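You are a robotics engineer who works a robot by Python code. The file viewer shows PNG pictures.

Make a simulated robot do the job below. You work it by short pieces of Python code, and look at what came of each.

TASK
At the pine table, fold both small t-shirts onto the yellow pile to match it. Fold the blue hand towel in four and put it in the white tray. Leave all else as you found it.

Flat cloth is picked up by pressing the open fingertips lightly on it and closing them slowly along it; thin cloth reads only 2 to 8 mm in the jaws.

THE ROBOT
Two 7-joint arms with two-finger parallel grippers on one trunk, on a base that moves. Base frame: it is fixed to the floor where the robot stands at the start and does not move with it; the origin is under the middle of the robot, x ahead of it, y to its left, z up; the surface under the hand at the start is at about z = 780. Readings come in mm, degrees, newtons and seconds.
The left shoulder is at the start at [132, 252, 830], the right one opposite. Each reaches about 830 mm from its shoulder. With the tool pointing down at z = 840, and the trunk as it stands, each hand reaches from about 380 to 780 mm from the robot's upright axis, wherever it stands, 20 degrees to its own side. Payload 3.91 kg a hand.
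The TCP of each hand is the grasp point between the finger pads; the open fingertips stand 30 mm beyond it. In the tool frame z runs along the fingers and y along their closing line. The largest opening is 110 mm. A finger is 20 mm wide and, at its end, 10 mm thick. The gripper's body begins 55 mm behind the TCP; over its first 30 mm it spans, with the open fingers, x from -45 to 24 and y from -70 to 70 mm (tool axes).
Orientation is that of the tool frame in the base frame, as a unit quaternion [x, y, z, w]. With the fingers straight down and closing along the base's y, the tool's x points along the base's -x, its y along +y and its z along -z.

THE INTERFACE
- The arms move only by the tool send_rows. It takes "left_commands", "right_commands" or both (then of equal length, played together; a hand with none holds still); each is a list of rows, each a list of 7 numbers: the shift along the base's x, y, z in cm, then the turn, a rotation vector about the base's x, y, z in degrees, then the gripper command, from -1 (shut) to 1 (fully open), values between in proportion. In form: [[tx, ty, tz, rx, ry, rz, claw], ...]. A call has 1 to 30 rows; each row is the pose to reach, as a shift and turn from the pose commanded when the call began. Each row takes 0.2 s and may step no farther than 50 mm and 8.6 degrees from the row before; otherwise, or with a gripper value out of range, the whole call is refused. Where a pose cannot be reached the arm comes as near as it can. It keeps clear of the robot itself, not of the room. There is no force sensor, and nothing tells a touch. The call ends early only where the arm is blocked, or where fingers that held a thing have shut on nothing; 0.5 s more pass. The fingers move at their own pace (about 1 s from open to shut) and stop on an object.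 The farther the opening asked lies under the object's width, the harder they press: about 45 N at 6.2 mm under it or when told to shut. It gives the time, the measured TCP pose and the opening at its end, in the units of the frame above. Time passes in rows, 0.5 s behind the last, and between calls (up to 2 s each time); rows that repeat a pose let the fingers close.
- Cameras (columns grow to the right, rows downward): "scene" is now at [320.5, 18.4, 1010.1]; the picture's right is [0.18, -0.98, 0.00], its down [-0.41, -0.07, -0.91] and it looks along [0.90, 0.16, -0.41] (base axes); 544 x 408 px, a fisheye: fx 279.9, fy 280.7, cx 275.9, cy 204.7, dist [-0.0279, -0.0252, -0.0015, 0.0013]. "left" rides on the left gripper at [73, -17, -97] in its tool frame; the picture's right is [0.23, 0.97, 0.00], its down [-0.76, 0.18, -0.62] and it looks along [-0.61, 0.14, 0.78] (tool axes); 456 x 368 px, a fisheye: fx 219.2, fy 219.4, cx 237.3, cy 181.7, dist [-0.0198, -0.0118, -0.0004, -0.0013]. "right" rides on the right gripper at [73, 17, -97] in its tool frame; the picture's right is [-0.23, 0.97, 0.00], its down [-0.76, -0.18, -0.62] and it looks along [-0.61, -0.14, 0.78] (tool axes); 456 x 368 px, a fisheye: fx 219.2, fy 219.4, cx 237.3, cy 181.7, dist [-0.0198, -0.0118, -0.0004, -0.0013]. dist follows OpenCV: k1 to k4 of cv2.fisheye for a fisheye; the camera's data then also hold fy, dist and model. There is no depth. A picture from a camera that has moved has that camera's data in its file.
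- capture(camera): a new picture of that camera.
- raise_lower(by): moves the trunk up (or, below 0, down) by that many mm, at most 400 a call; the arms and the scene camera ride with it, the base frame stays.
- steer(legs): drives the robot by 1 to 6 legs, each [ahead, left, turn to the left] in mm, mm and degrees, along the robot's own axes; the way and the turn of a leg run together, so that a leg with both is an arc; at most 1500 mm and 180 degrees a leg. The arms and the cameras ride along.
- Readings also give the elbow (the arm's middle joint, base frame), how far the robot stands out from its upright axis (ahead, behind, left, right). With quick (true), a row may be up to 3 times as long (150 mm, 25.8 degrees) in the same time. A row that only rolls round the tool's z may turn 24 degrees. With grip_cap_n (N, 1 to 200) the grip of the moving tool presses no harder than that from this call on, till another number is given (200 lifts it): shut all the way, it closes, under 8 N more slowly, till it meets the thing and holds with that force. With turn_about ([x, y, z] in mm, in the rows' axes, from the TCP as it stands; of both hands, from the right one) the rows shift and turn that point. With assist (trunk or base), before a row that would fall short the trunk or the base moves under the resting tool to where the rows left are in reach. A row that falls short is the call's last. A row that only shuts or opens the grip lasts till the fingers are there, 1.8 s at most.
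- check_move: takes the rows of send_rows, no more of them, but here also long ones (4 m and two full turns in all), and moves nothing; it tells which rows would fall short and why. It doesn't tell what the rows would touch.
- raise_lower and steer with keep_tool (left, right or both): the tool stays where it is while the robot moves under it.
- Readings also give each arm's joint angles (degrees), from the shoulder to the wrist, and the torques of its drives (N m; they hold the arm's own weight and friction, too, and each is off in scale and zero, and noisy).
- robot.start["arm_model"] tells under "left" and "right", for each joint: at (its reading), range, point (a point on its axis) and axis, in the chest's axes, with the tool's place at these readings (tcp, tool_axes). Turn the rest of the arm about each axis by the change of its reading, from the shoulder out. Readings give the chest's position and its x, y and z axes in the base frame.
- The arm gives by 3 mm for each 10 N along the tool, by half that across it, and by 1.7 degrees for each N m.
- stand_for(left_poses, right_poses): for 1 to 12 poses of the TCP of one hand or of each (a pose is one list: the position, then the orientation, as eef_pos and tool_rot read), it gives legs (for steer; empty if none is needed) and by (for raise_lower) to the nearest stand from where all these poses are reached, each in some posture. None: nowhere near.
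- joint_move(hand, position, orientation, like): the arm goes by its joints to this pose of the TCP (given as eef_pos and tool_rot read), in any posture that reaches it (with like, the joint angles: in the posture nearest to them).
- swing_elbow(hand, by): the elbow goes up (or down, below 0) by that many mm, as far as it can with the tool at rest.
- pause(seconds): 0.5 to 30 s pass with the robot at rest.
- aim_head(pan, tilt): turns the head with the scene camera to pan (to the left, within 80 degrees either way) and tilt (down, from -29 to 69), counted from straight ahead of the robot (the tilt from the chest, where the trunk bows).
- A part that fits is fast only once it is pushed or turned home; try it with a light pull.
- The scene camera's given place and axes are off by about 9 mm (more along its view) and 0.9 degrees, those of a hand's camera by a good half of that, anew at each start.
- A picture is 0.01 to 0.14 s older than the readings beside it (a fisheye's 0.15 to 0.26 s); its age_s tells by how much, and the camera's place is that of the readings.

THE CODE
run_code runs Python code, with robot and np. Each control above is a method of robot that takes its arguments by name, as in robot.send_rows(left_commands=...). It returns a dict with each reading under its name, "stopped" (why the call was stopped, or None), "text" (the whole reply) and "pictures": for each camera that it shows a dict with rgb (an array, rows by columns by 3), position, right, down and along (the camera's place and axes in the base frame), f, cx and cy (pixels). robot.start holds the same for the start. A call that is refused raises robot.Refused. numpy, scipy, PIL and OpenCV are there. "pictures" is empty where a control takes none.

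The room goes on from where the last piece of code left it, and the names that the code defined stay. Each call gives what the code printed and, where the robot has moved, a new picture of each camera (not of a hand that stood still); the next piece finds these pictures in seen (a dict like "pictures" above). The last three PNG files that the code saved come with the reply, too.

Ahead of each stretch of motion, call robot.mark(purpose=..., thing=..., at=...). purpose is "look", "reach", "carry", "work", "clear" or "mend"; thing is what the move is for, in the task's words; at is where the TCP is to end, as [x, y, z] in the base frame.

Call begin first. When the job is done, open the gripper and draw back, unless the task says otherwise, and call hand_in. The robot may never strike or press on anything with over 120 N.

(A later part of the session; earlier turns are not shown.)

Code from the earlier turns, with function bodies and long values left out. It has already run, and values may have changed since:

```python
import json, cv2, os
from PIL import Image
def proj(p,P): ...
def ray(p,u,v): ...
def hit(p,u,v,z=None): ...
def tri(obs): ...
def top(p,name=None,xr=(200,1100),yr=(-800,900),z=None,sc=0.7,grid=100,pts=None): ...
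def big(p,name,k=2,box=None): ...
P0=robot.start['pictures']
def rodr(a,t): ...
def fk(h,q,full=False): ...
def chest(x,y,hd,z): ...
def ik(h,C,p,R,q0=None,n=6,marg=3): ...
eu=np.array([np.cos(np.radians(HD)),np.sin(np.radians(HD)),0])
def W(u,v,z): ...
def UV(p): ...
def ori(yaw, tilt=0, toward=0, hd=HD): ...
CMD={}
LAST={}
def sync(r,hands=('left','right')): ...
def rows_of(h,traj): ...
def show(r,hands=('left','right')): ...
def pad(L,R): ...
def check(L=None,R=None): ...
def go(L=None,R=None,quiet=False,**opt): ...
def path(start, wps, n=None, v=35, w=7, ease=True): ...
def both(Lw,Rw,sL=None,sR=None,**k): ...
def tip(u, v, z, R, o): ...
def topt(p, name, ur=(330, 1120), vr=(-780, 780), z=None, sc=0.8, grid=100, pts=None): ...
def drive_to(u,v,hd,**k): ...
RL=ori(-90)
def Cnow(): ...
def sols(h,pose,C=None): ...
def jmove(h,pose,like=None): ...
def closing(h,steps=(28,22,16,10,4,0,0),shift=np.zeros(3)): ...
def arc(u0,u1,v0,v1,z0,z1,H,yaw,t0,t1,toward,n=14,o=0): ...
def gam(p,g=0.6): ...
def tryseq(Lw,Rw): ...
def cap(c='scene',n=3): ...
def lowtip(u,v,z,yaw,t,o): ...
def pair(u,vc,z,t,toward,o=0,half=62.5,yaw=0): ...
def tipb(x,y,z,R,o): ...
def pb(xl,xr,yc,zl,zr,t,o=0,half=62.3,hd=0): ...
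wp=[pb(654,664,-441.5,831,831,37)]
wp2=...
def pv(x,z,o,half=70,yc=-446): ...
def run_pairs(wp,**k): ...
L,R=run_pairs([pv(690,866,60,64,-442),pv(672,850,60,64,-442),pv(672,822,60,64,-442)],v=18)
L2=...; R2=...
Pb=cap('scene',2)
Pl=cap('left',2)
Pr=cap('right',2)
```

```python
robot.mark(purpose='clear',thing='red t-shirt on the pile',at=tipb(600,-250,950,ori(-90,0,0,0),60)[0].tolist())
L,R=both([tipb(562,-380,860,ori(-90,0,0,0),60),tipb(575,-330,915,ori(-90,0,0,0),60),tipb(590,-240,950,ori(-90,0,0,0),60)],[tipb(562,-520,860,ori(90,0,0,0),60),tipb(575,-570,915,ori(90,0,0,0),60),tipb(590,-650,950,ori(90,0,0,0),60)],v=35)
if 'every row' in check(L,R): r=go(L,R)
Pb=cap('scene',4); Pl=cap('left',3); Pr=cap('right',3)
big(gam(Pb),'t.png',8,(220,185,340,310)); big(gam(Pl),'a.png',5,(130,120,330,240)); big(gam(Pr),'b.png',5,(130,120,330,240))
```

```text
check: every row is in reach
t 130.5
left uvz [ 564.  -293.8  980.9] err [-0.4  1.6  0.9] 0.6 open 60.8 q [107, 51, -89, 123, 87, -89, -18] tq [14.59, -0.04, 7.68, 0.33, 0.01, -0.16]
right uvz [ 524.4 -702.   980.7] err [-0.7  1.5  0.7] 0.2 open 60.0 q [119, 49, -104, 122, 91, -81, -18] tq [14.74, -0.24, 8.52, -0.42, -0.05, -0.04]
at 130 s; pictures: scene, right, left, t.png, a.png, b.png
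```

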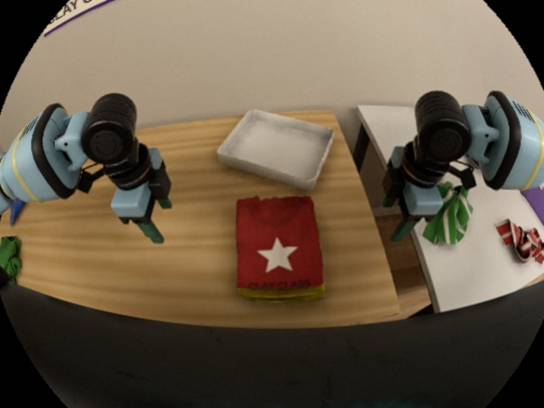

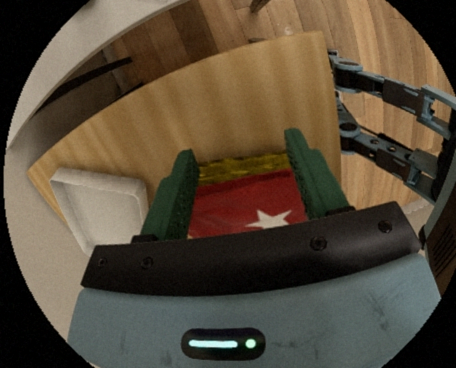

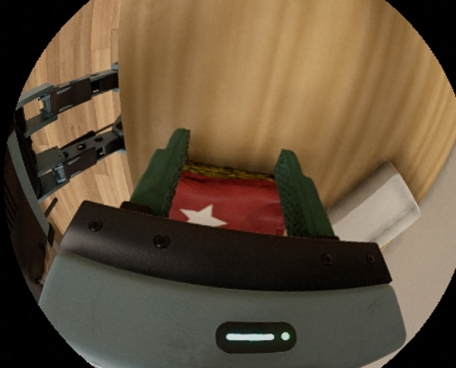

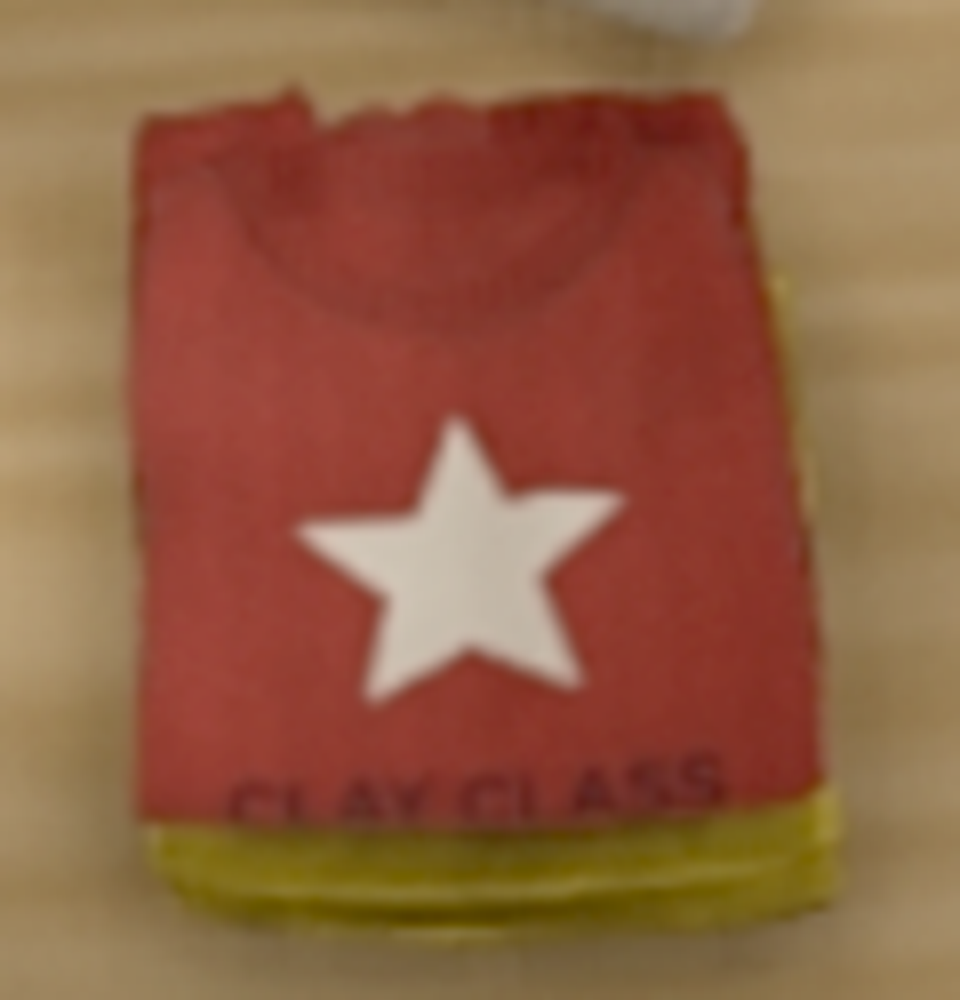

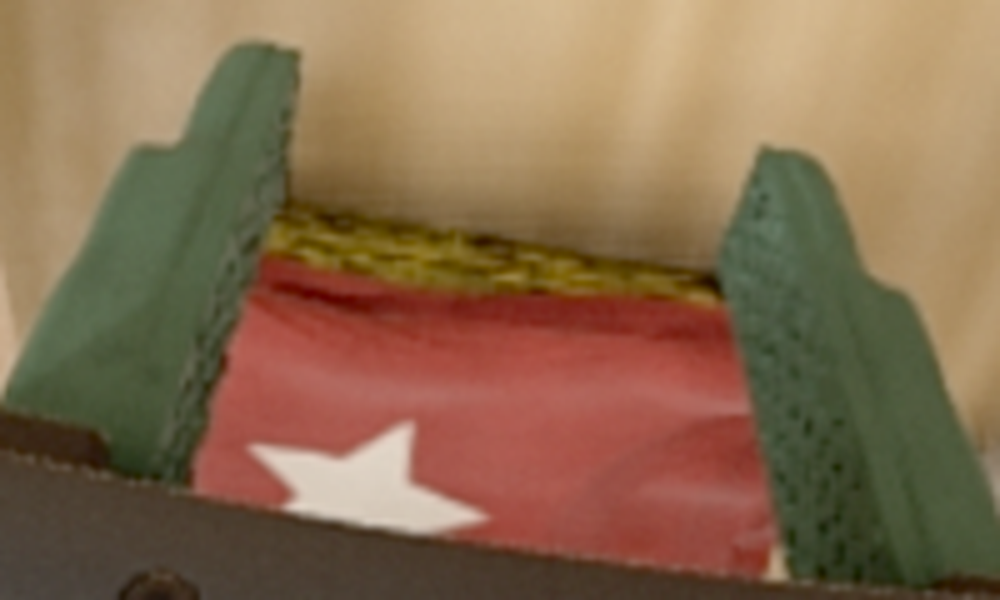

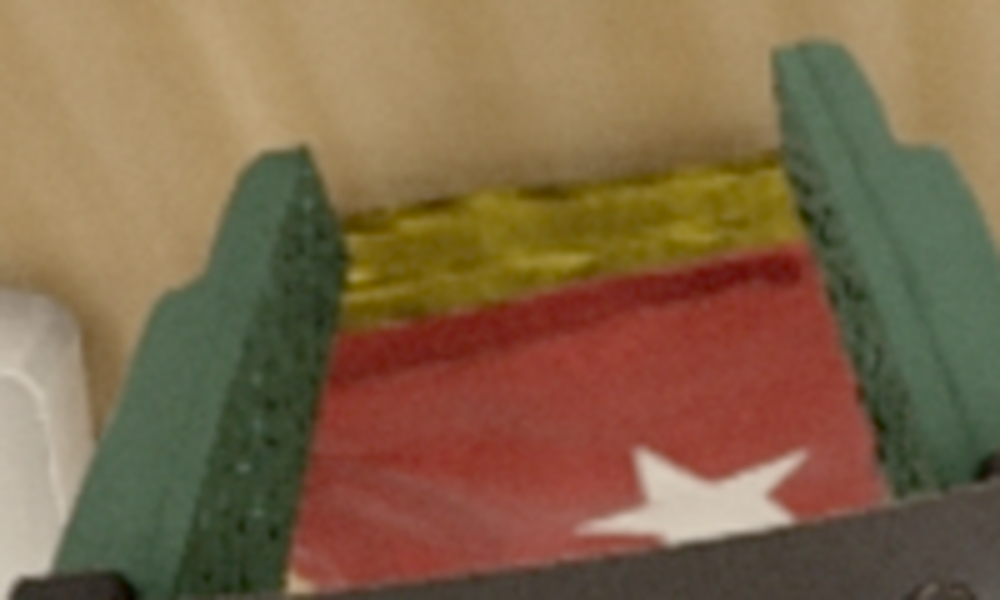

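```python
robot.mark(purpose='reach',thing='green t-shirt',at=W(560,420,980).tolist())
r=drive_to(140,200,5.5); show(r); print(r['stands out'],UV(r['left_elbow']))
Pb=cap('scene',4); Pl=cap('left',4)
topt(gam(Pb),'t.png',ur=(380,1100),vr=(-100,800),z=790,sc=1.3,grid=50); big(gam(Pl,0.7),'a.png',4,(90,0,370,230))
```

```text
stopped None base uv [143.6 205. ] heading 5.5 t 136.5
left uvz [547.9 408.8 980.4] err [0. 0. 0.] 0.0 open 60.8 q [107, 51, -89, 123, 87, -89, -18] tq [14.51, 0.2, 7.6, 0.31, 0.1, -0.13]
right uvz [550.2  -1.4 980.3] err [0. 0. 0.] 0.0 open 60.0 q [119, 49, -104, 122, 91, -81, -18] tq [14.58, 0.38, 8.84, -0.43, 0.02, 0.06]
[460.0, 280.0, 560.0, 550.0] [ 424.2  691.4 1176. ]
at 137 s; pictures: scene, right, left, t.png, a.png
```

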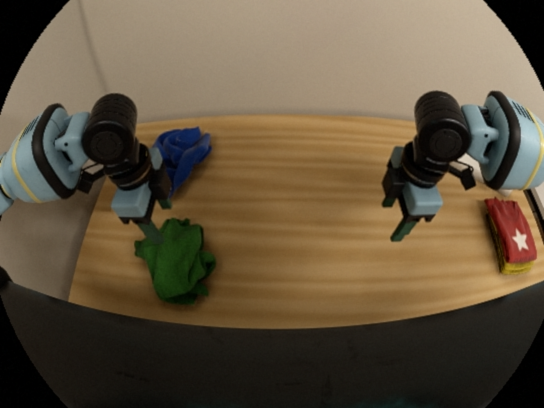

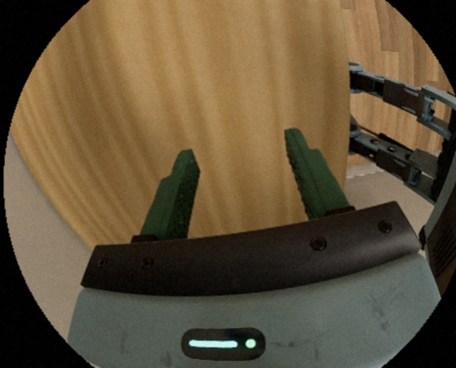

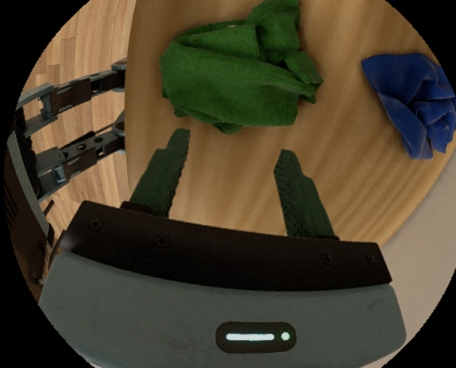

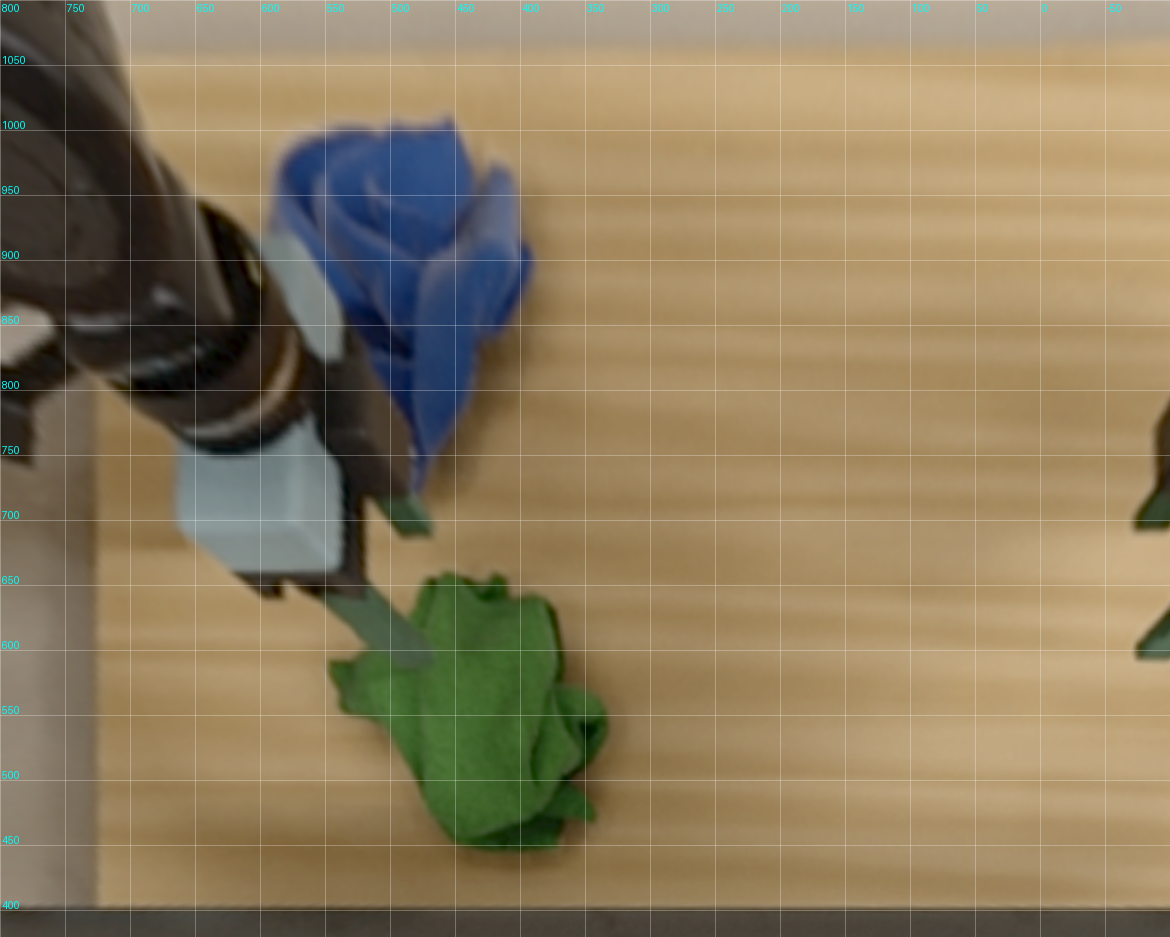

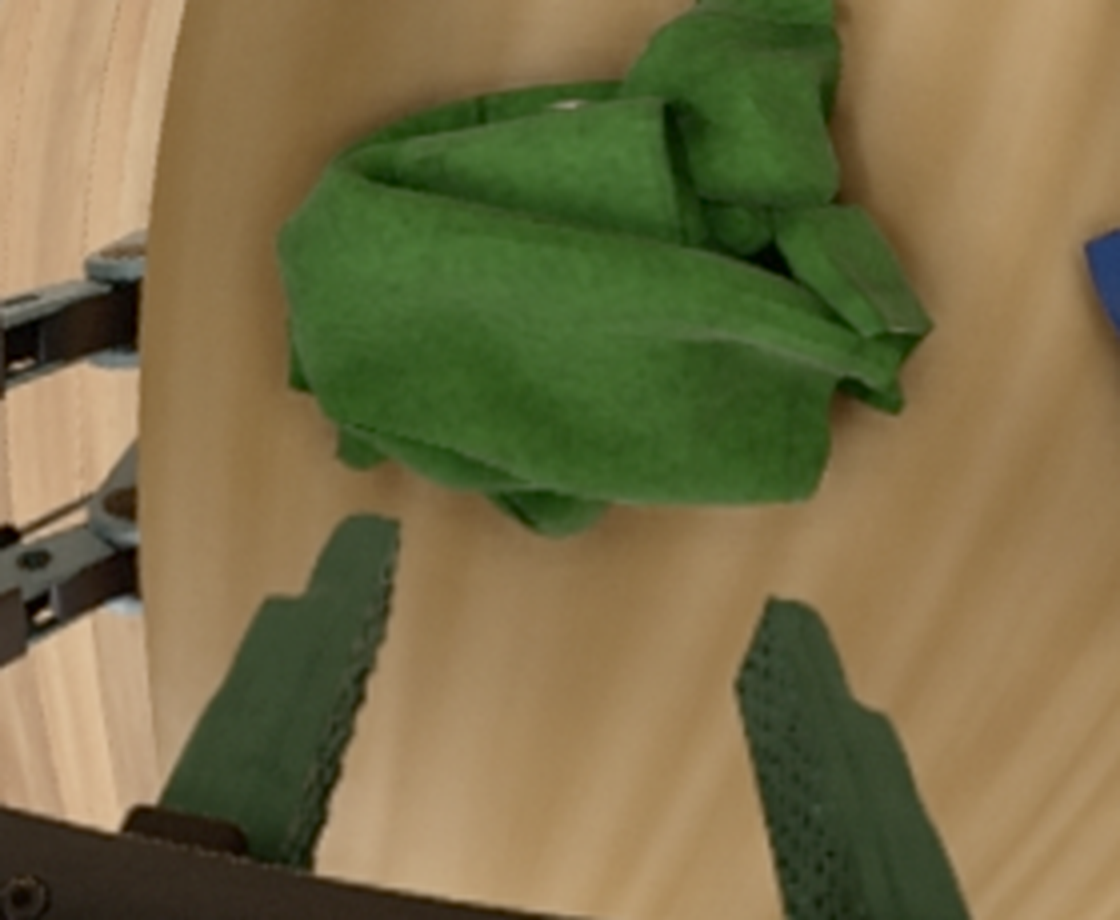

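```python
print('wall',UV(hit(P0['left'],298,70,0)),UV(hit(P0['left'],310,5,0)))
Pl=cap('left',16)
def enh(p,name,k,box,ch=1):
    a=p['rgb'][box[1]:box[3],box[0]:box[2]].astype(np.float32)
    a=cv2.resize(a,None,fx=k,fy=k,interpolation=cv2.INTER_CUBIC)
    a=255*(np.clip(a,0,255)/255)**0.6
    b=cv2.GaussianBlur(a,(0,0),2.5*k); a=a+1.3*(a-b)
    Image.fromarray(np.clip(a,0,255).astype(np.uint8)).save(name)
enh(Pl,'a.png',7,(150,0,330,145))
enh(P0['left'],'b.png',7,(150,105,275,220))
enh(cap('scene',12),'t.png',9,(125,210,225,310))
```

```text
wall [417.3 800.8   0. ] [ 35.6 793.9   0. ]
at 137 s; pictures: a.png, b.png, t.png
```

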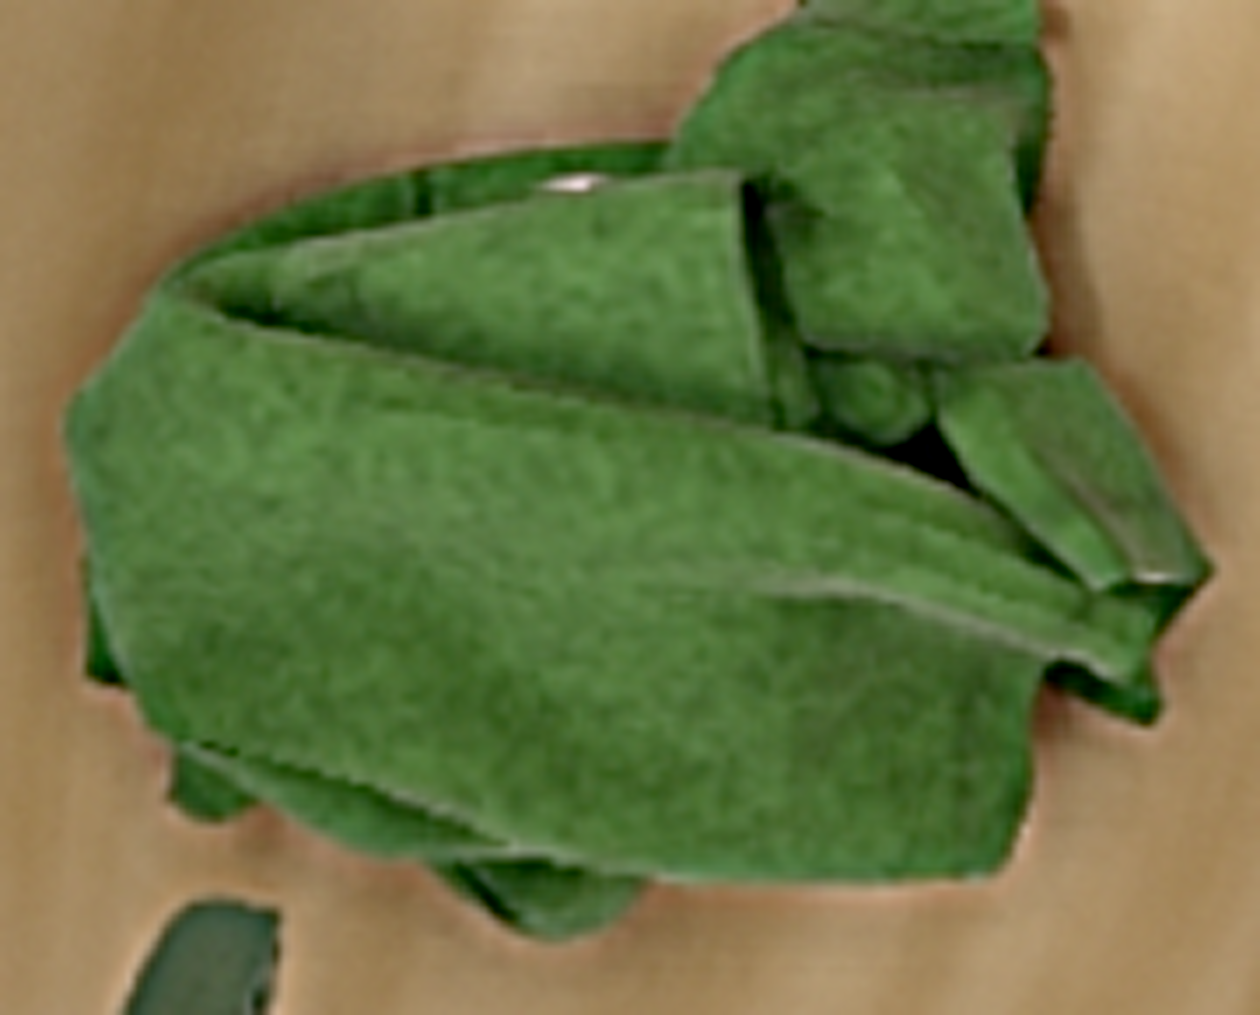

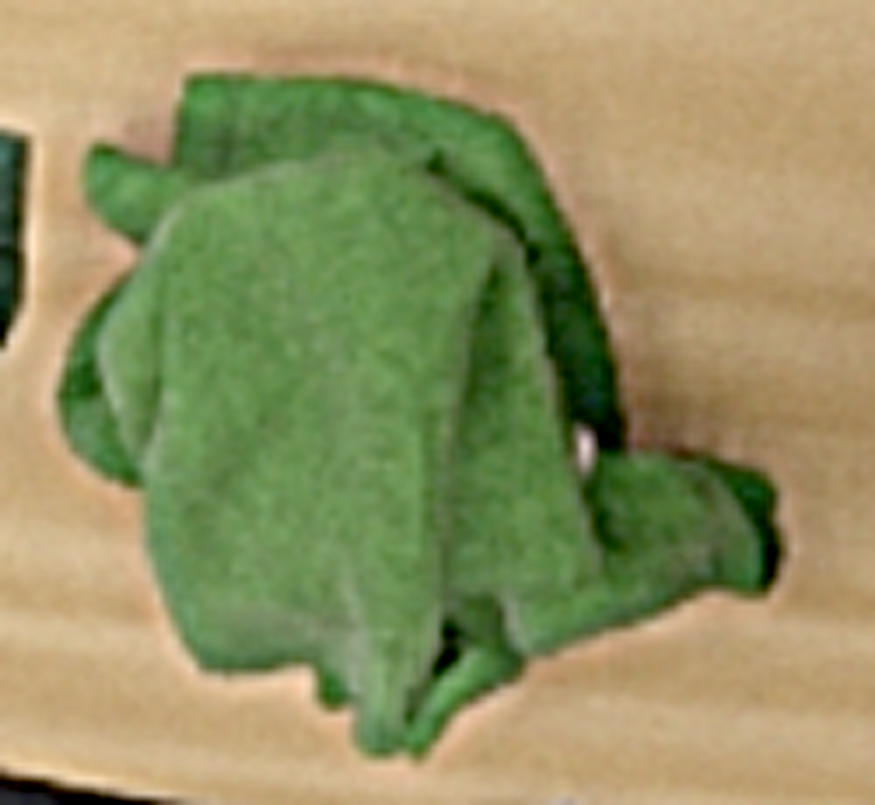

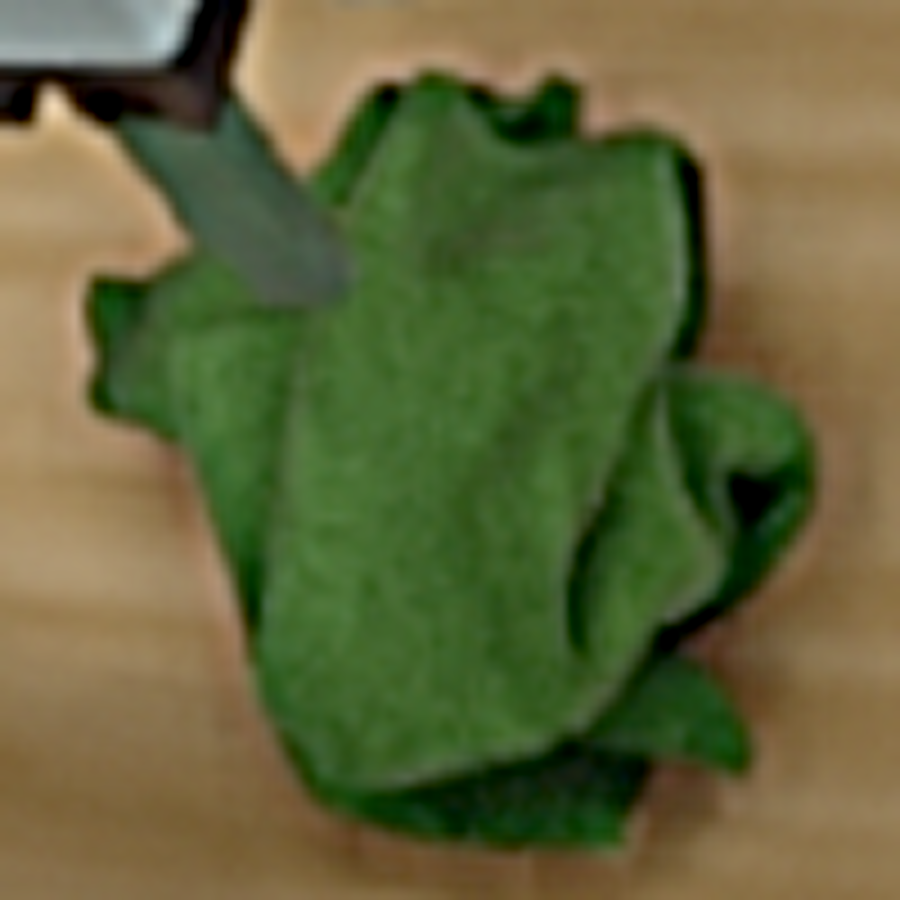

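```python
Pb=cap('scene',4); Pl1=Pl
X,e=tri([(Pl,255.3,24.7),(Pb,144.5,246.5)]); print(UV(X),e)
X,e=tri([(Pl,255.3,24.7),(P0['left'],235.5,184)]); print(UV(X),e)
X,e=tri([(Pl,173,41),(Pb,158,293)]); print('pleat start',UV(X),e)
X,e=tri([(Pl,291.5,124),(Pb,199,226)]); print('right end',UV(X),e)
```

```text
[550.6 493.5 835.2] [5.8, 5.8]
[546.4 494.5 832.7] [3.0, 3.0]
pleat start [458.7 456.5 799.6] [5.1, 5.1]
right end [634.1 380.9 795. ] [0.2, 0.2]
at 137 s; pictures: none, as the robot has not moved
```

```python
robot.mark(purpose='reach',thing='green t-shirt, hem corner',at=tip(540,485,825,RL,40)[0].tolist())
r=drive_to(143,95,5.5)
L=path(CMD['left'],[tip(545,420,925,RL,50),tip(545,478,885,RL,44)],v=35)
if 'every row' in check(L): r=go(L)
print(r['stands out'],UV(r['left_elbow']),UV(r['robot x, y, heading'][:2]))
Pl=cap('left',10); enh(Pl,'a.png',4,(90,0,390,230)); Pb=cap('scene',4)
```

```text
stopped None base uv [141.1  90.4] heading 5.4 t 138.5
check: every row is in reach
t 140.5
left uvz [544.8 478.2 915.1] err [-0.2  0.2  0.1] 0.1 open 43.6 q [98, 76, -90, 117, 81, -80, -48] tq [10.48, 2.61, 7.61, 0.47, 0.0, -0.05]
[460.0, 280.0, 630.0, 550.0] [ 301.3  658.2 1165. ] [141.2  90.2   0. ]
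at 140 s; pictures: scene, right, left, a.png
```

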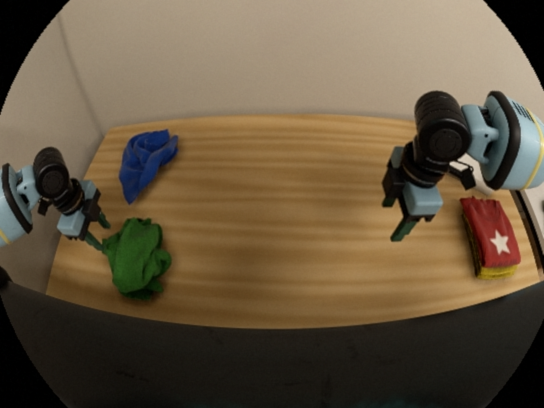

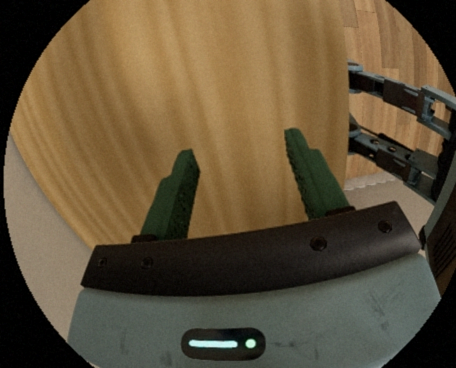

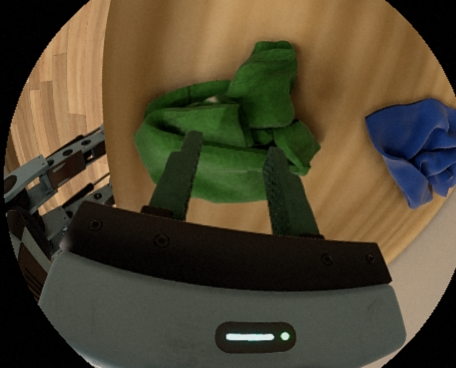

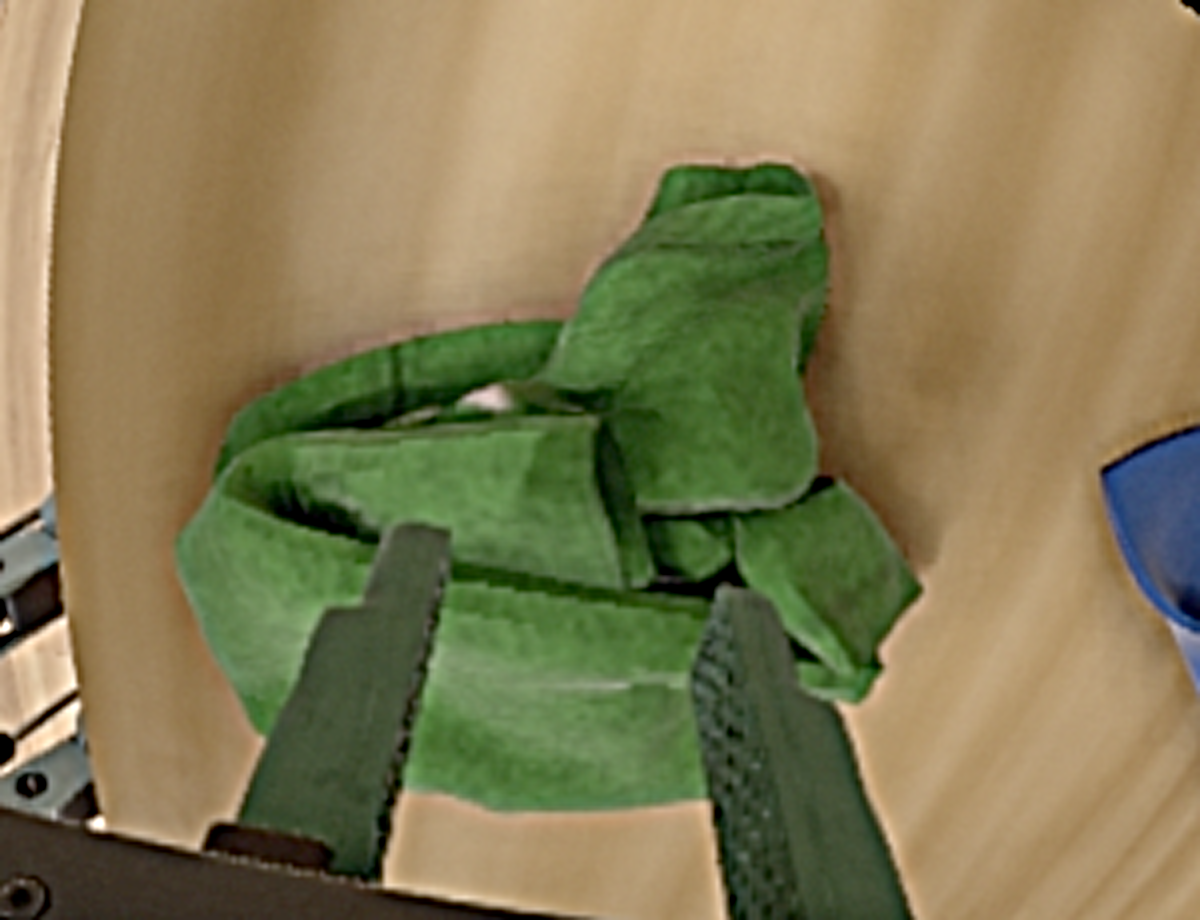

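```python
X,e=tri([(Pl1,255.3,24.7),(Pl,239.5,104)]); print(UV(X),e)
X,e=tri([(Pl1,260,60),(Pl,245.5,145.5)]); print('hem at pleat',UV(X),e)
X,e=tri([(Pl1,232,26),(Pl,212,99)]); print('white',UV(X),e)
X,e=tri([(Pl1,265,49),(Pl,250,127)]); print('sleeve inner',UV(X),e)
enh(Pl,'a.png',10,(185,75,295,160)); enh(cap('scene',10),'t.png',10,(95,210,180,305))
```

```text
[545.1 496.9 842.5] [0.8, 0.8]
hem at pleat [559.5 460.  841.5] [1.1, 1.1]
white [522.1 490.4 823.7] [1.0, 1.0]
sleeve inner [561.9 472.8 828.2] [2.1, 2.1]
at 140 s; pictures: a.png, t.png
```

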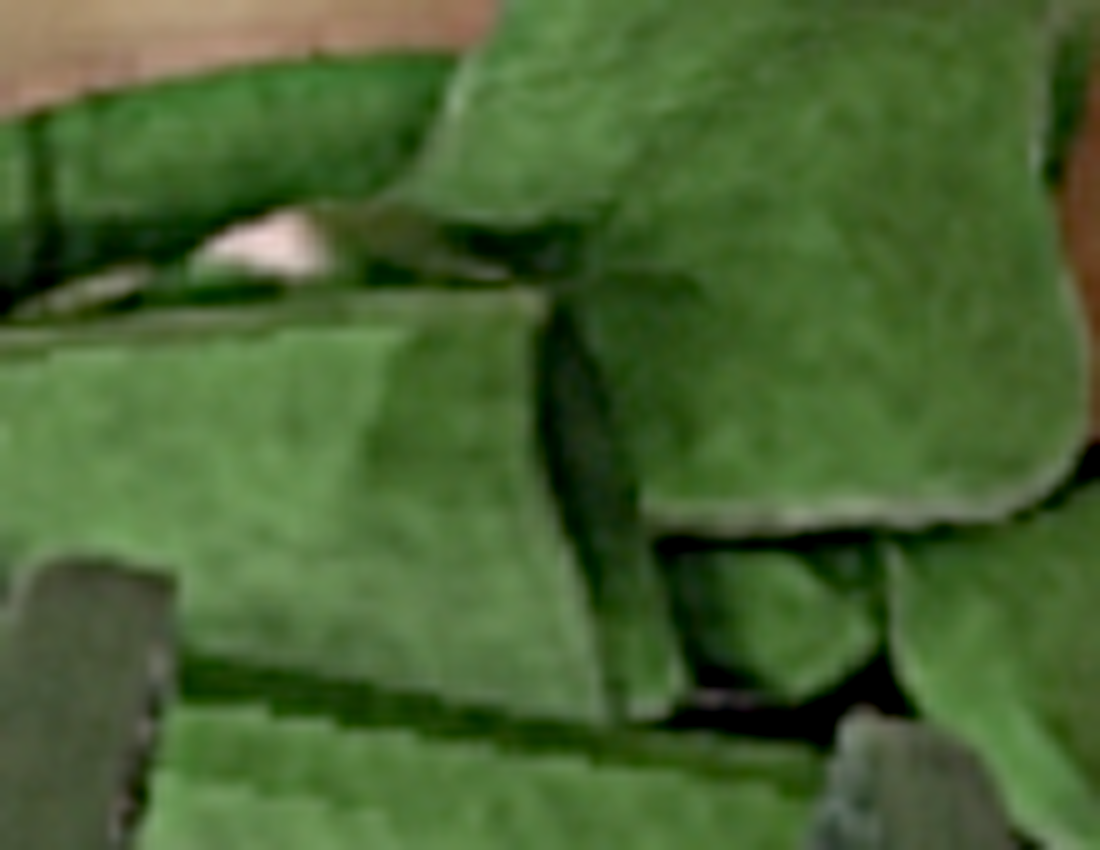

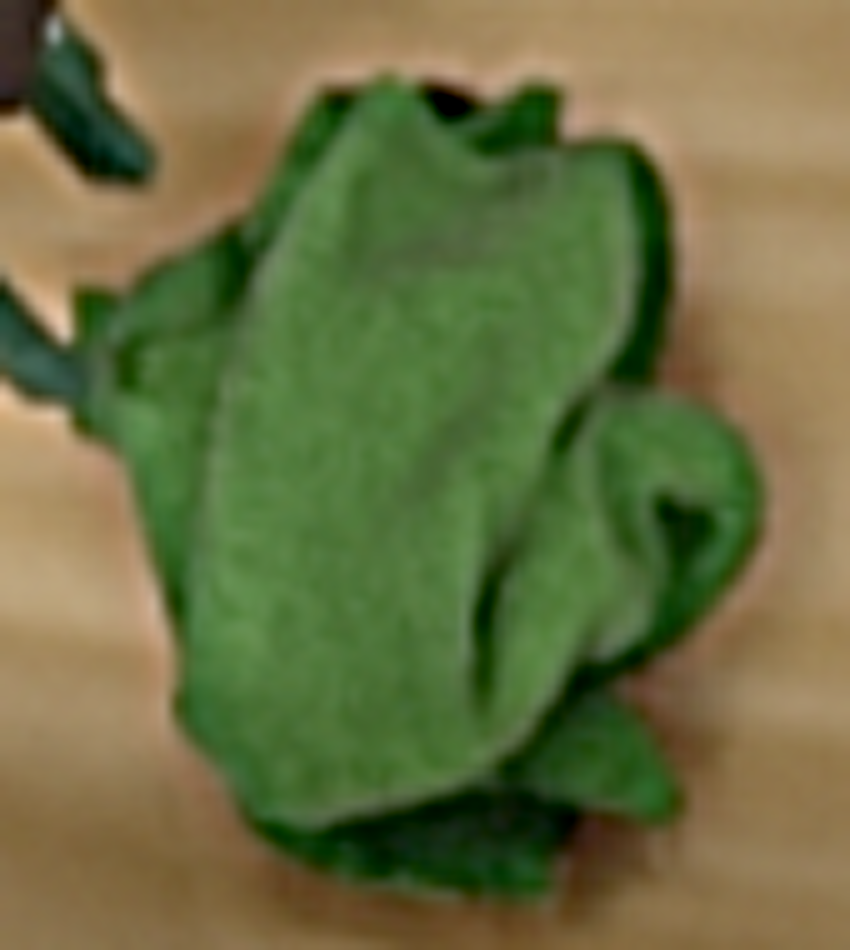

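```python
def lowv(u,v,z,t,o,yaw=0,toward=-90):
    # pose by the inner tip corner of the lower finger; fingers lean toward azimuth 'toward'
    a=np.radians(toward); c=o/2*np.cos(np.radians(t))
    return tip(u+c*np.cos(a),v+c*np.sin(a),z+o/2*np.sin(np.radians(t)),ori(yaw,t,toward),o)
L=path(CMD['left'],[tip(535,505,890,ori(-40,28,-90),44),lowv(529,520,850,52,44),lowv(529,512,833,55,44)],v=35,w=7.5)
Lx=path(L[-1],[lowv(529,474,824,55,44)])
if 'every row' in check(L+Lx):
    r=go(L[:9],quiet=True); print(r['stands out'],UV(r['left_elbow']))
    if r['stands out'][2]+90<770: r=go(L[9:])
print(r['stands out'],UV(r['left_elbow']))
Pl=cap('left',8); enh(Pl,'a.png',5,(110,40,350,230))
```

```text
check: every row is in reach
[460.0, 280.0, 640.0, 550.0] [ 248.5  672.4 1171.8]
t 144.8
left uvz [528.9 524.1 867.7] err [-0.1  0.2 -0.5] 0.2 open 43.6 q [84, 79, -96, 82, 150, -69, -27] tq [9.55, 7.11, 7.01, -0.04, 0.62, -0.48]
[460.0, 280.0, 670.0, 550.0] [ 270.9  665.  1146.8]
at 145 s; pictures: scene, left, a.png
```

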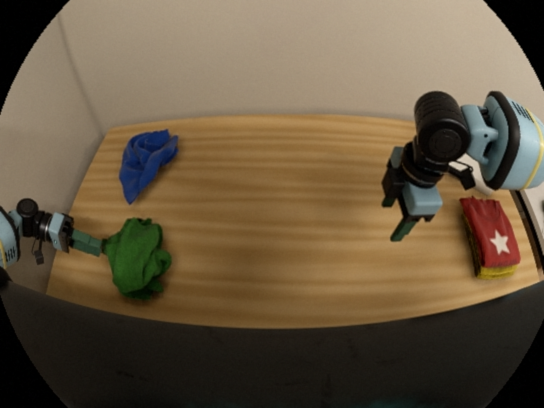

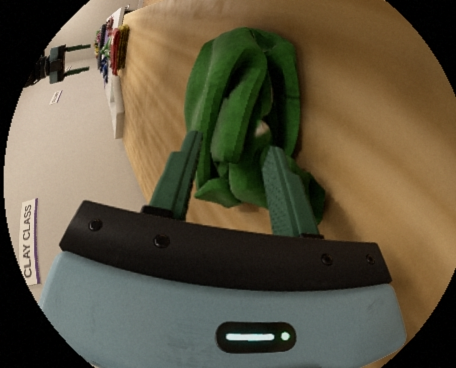

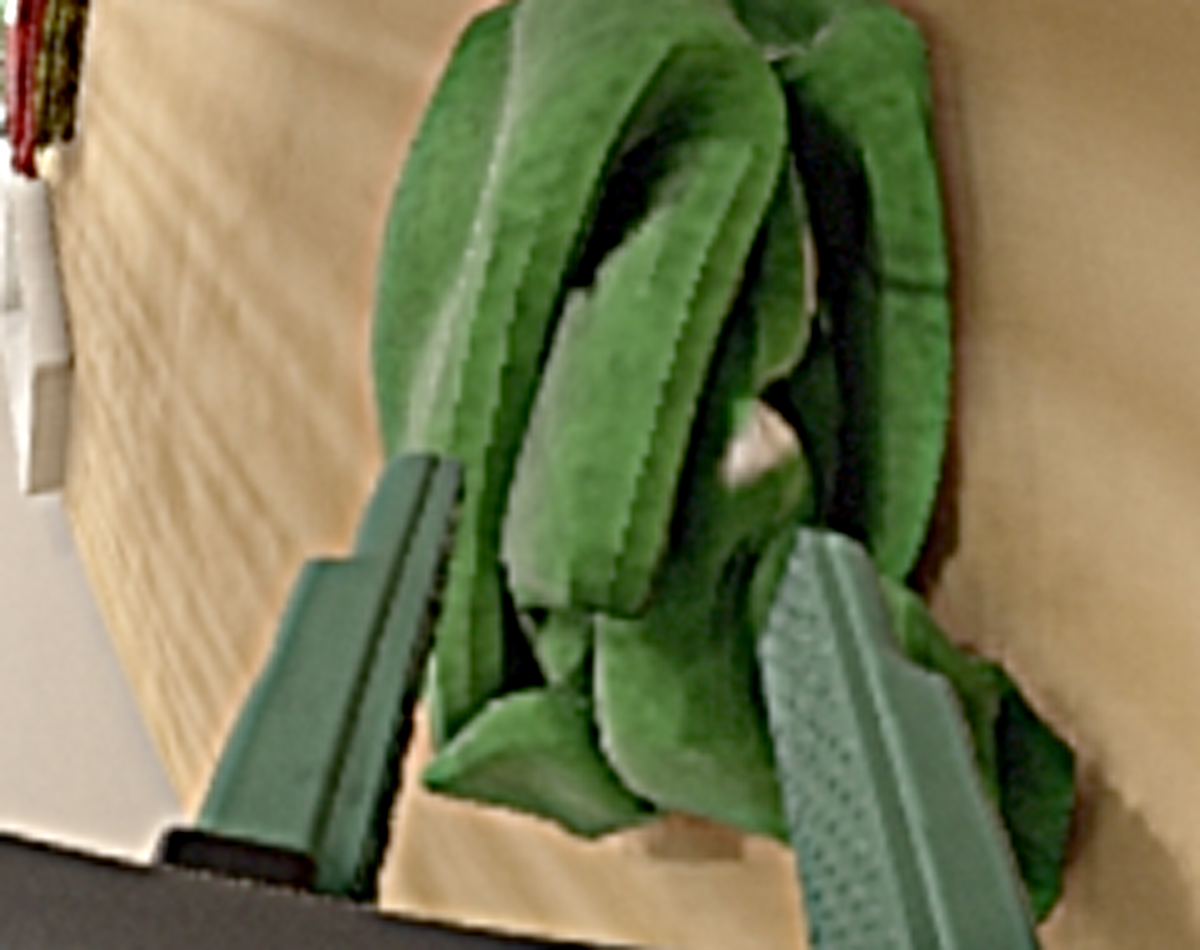

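```python
L=path(CMD['left'],[lowv(531,492,829,55,42),lowv(531,476,828,55,34)],v=12,ease=False)
L+=[lowv(531,476,830,55,24),lowv(531,476,832,55,14),lowv(531,476,834,55,5),lowv(531,476,836,55,0),lowv(531,476,837,55,0)]
if 'every row' in check(L): r=go(L)
Pl=cap('left',4); enh(Pl,'a.png',5,(110,40,350,230))
```

```text
check: every row is in reach
t 146.9
left uvz [531.3 500.9 853.9] err [ 0.2  0.3 -0.3] 0.4 open 4.8 q [81, 78, -96, 84, 150, -65, -27] tq [10.1, 7.64, 7.07, 0.58, 0.68, -0.48]
at 147 s; pictures: scene, left, a.png
```

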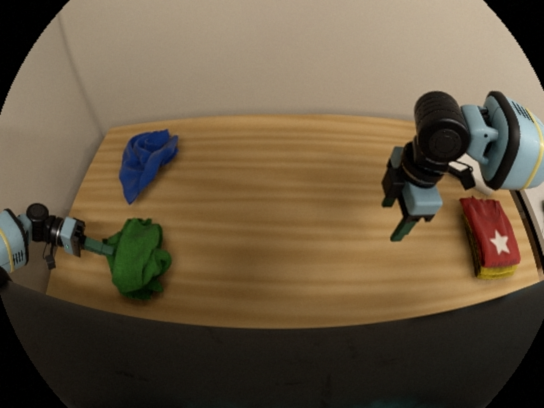

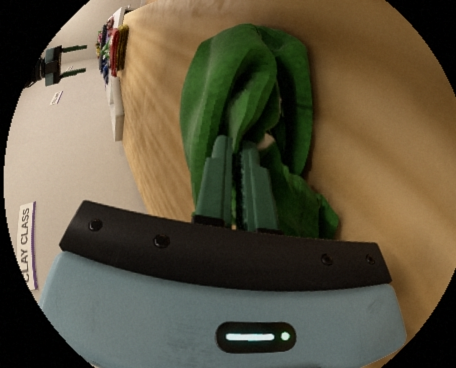

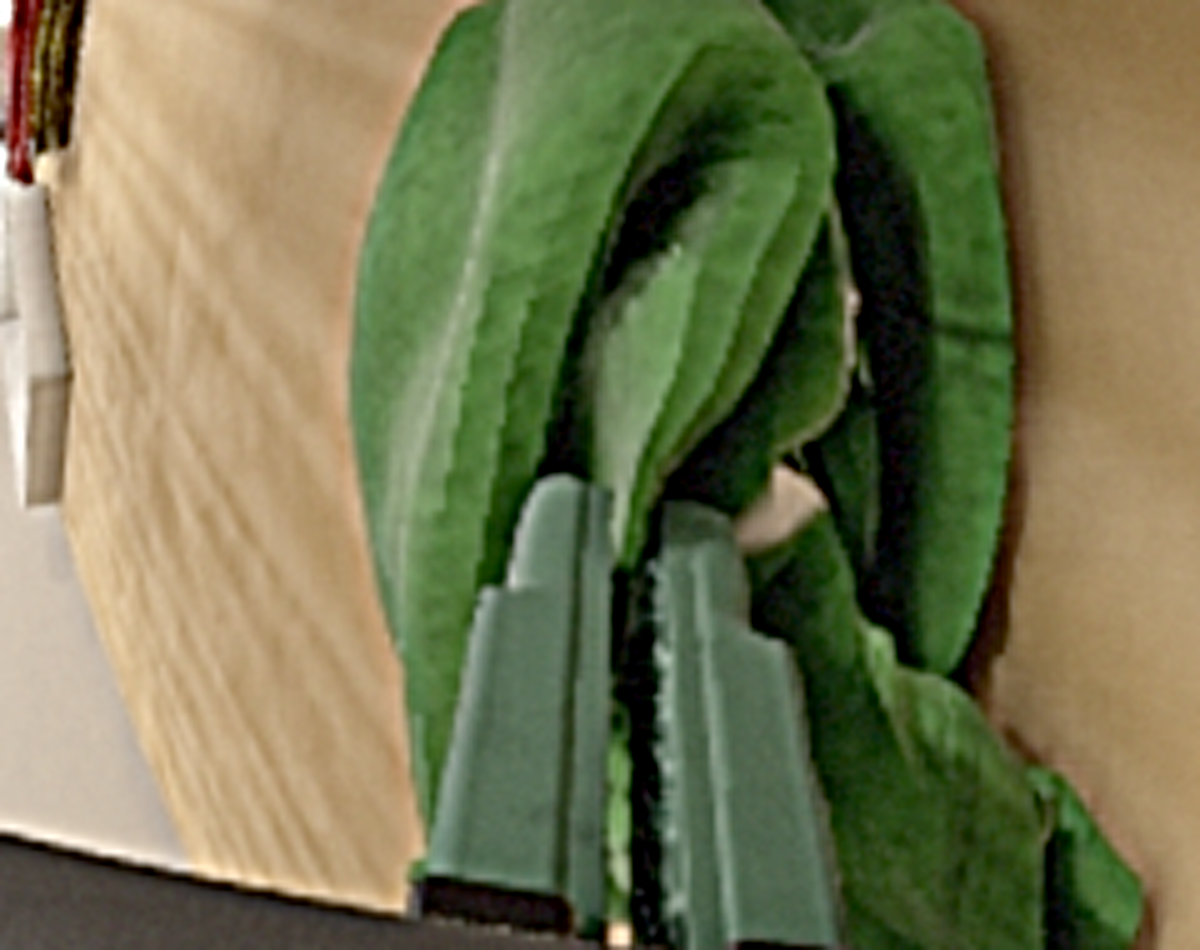

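```python
robot.mark(purpose='work',thing='green t-shirt, lift to shake out',at=tip(620,170,1340,ori(-90,55,-90),0)[0].tolist())
L=path(CMD['left'],[tip(535,465,900,ori(-10,52,-90),0),tip(560,380,1060,ori(-45,50,-90),0),tip(600,250,1230,ori(-80,52,-90),0),tip(620,170,1340,ori(-90,55,-90),0)],v=35,w=7)
if 'every row' in check(L): r=go(L)
print(r['stands out'],UV(r['left_elbow']))
r=robot.aim_head(pan=5,tilt=35); LAST.update(r)
Pb=cap('scene',6); enh(Pb,'t.png',3,(100,0,450,380))
```

```text
check: every row is in reach
t 151.5
left uvz [ 619.5  193.9 1357.2] err [-0.4 -0.7 -0. ] 0.4 open 4.8 q [129, 40, -68, 86, 134, -77, -30] tq [16.96, -0.84, 7.51, -1.33, 0.54, 0.75]
[530.0, 280.0, 520.0, 550.0] [ 449.3  533.4 1288. ]
at 157 s; pictures: scene, left, t.png
```

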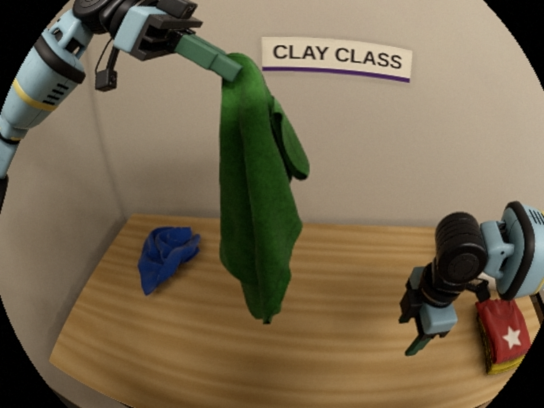

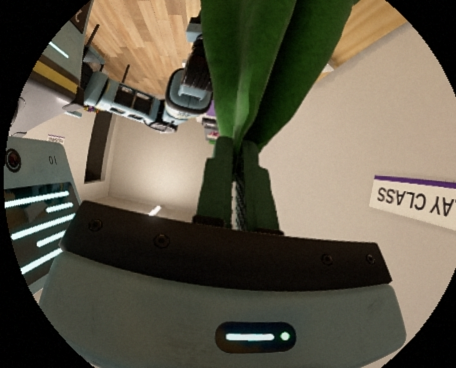

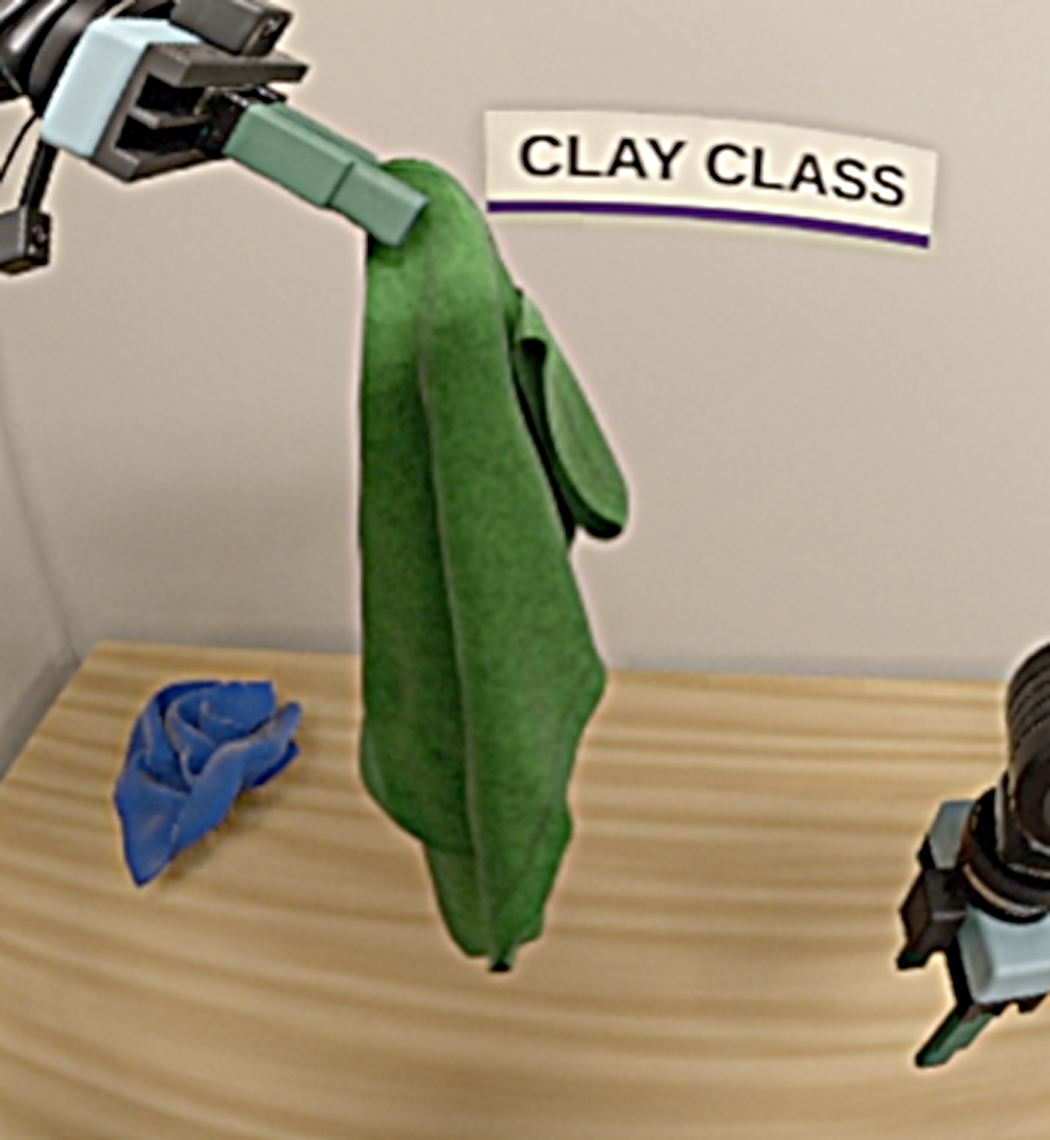

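```python
Pb=cap('scene',16); enh(Pb,'a.png',7,(205,40,325,200)); enh(Pb,'b.png',7,(205,180,325,335))
Pl=cap('left',8); enh(Pl,'t.png',5,(170,0,380,190))
def onplane(p,px,u0):
    d=ray(p,*px); o=p['position']; return UV(o+d*(u0-o@eu)/(d@eu))
for px in [(243,55),(273,97),(305,178),(302,225),(222,260),(267,323)]: print(px,onplane(Pb,px,620))
```

```text
(243, 55) [ 620.   159.2 1359.2]
(273, 97) [ 620.   128.3 1312.3]
(305, 178) [ 620.    90.2 1214.9]
(302, 225) [ 620.    90.  1142.8]
(222, 260) [ 620.   210.4 1062.8]
(267, 323) [620.  143.2 882.5]
at 173 s; pictures: a.png, b.png, t.png
```

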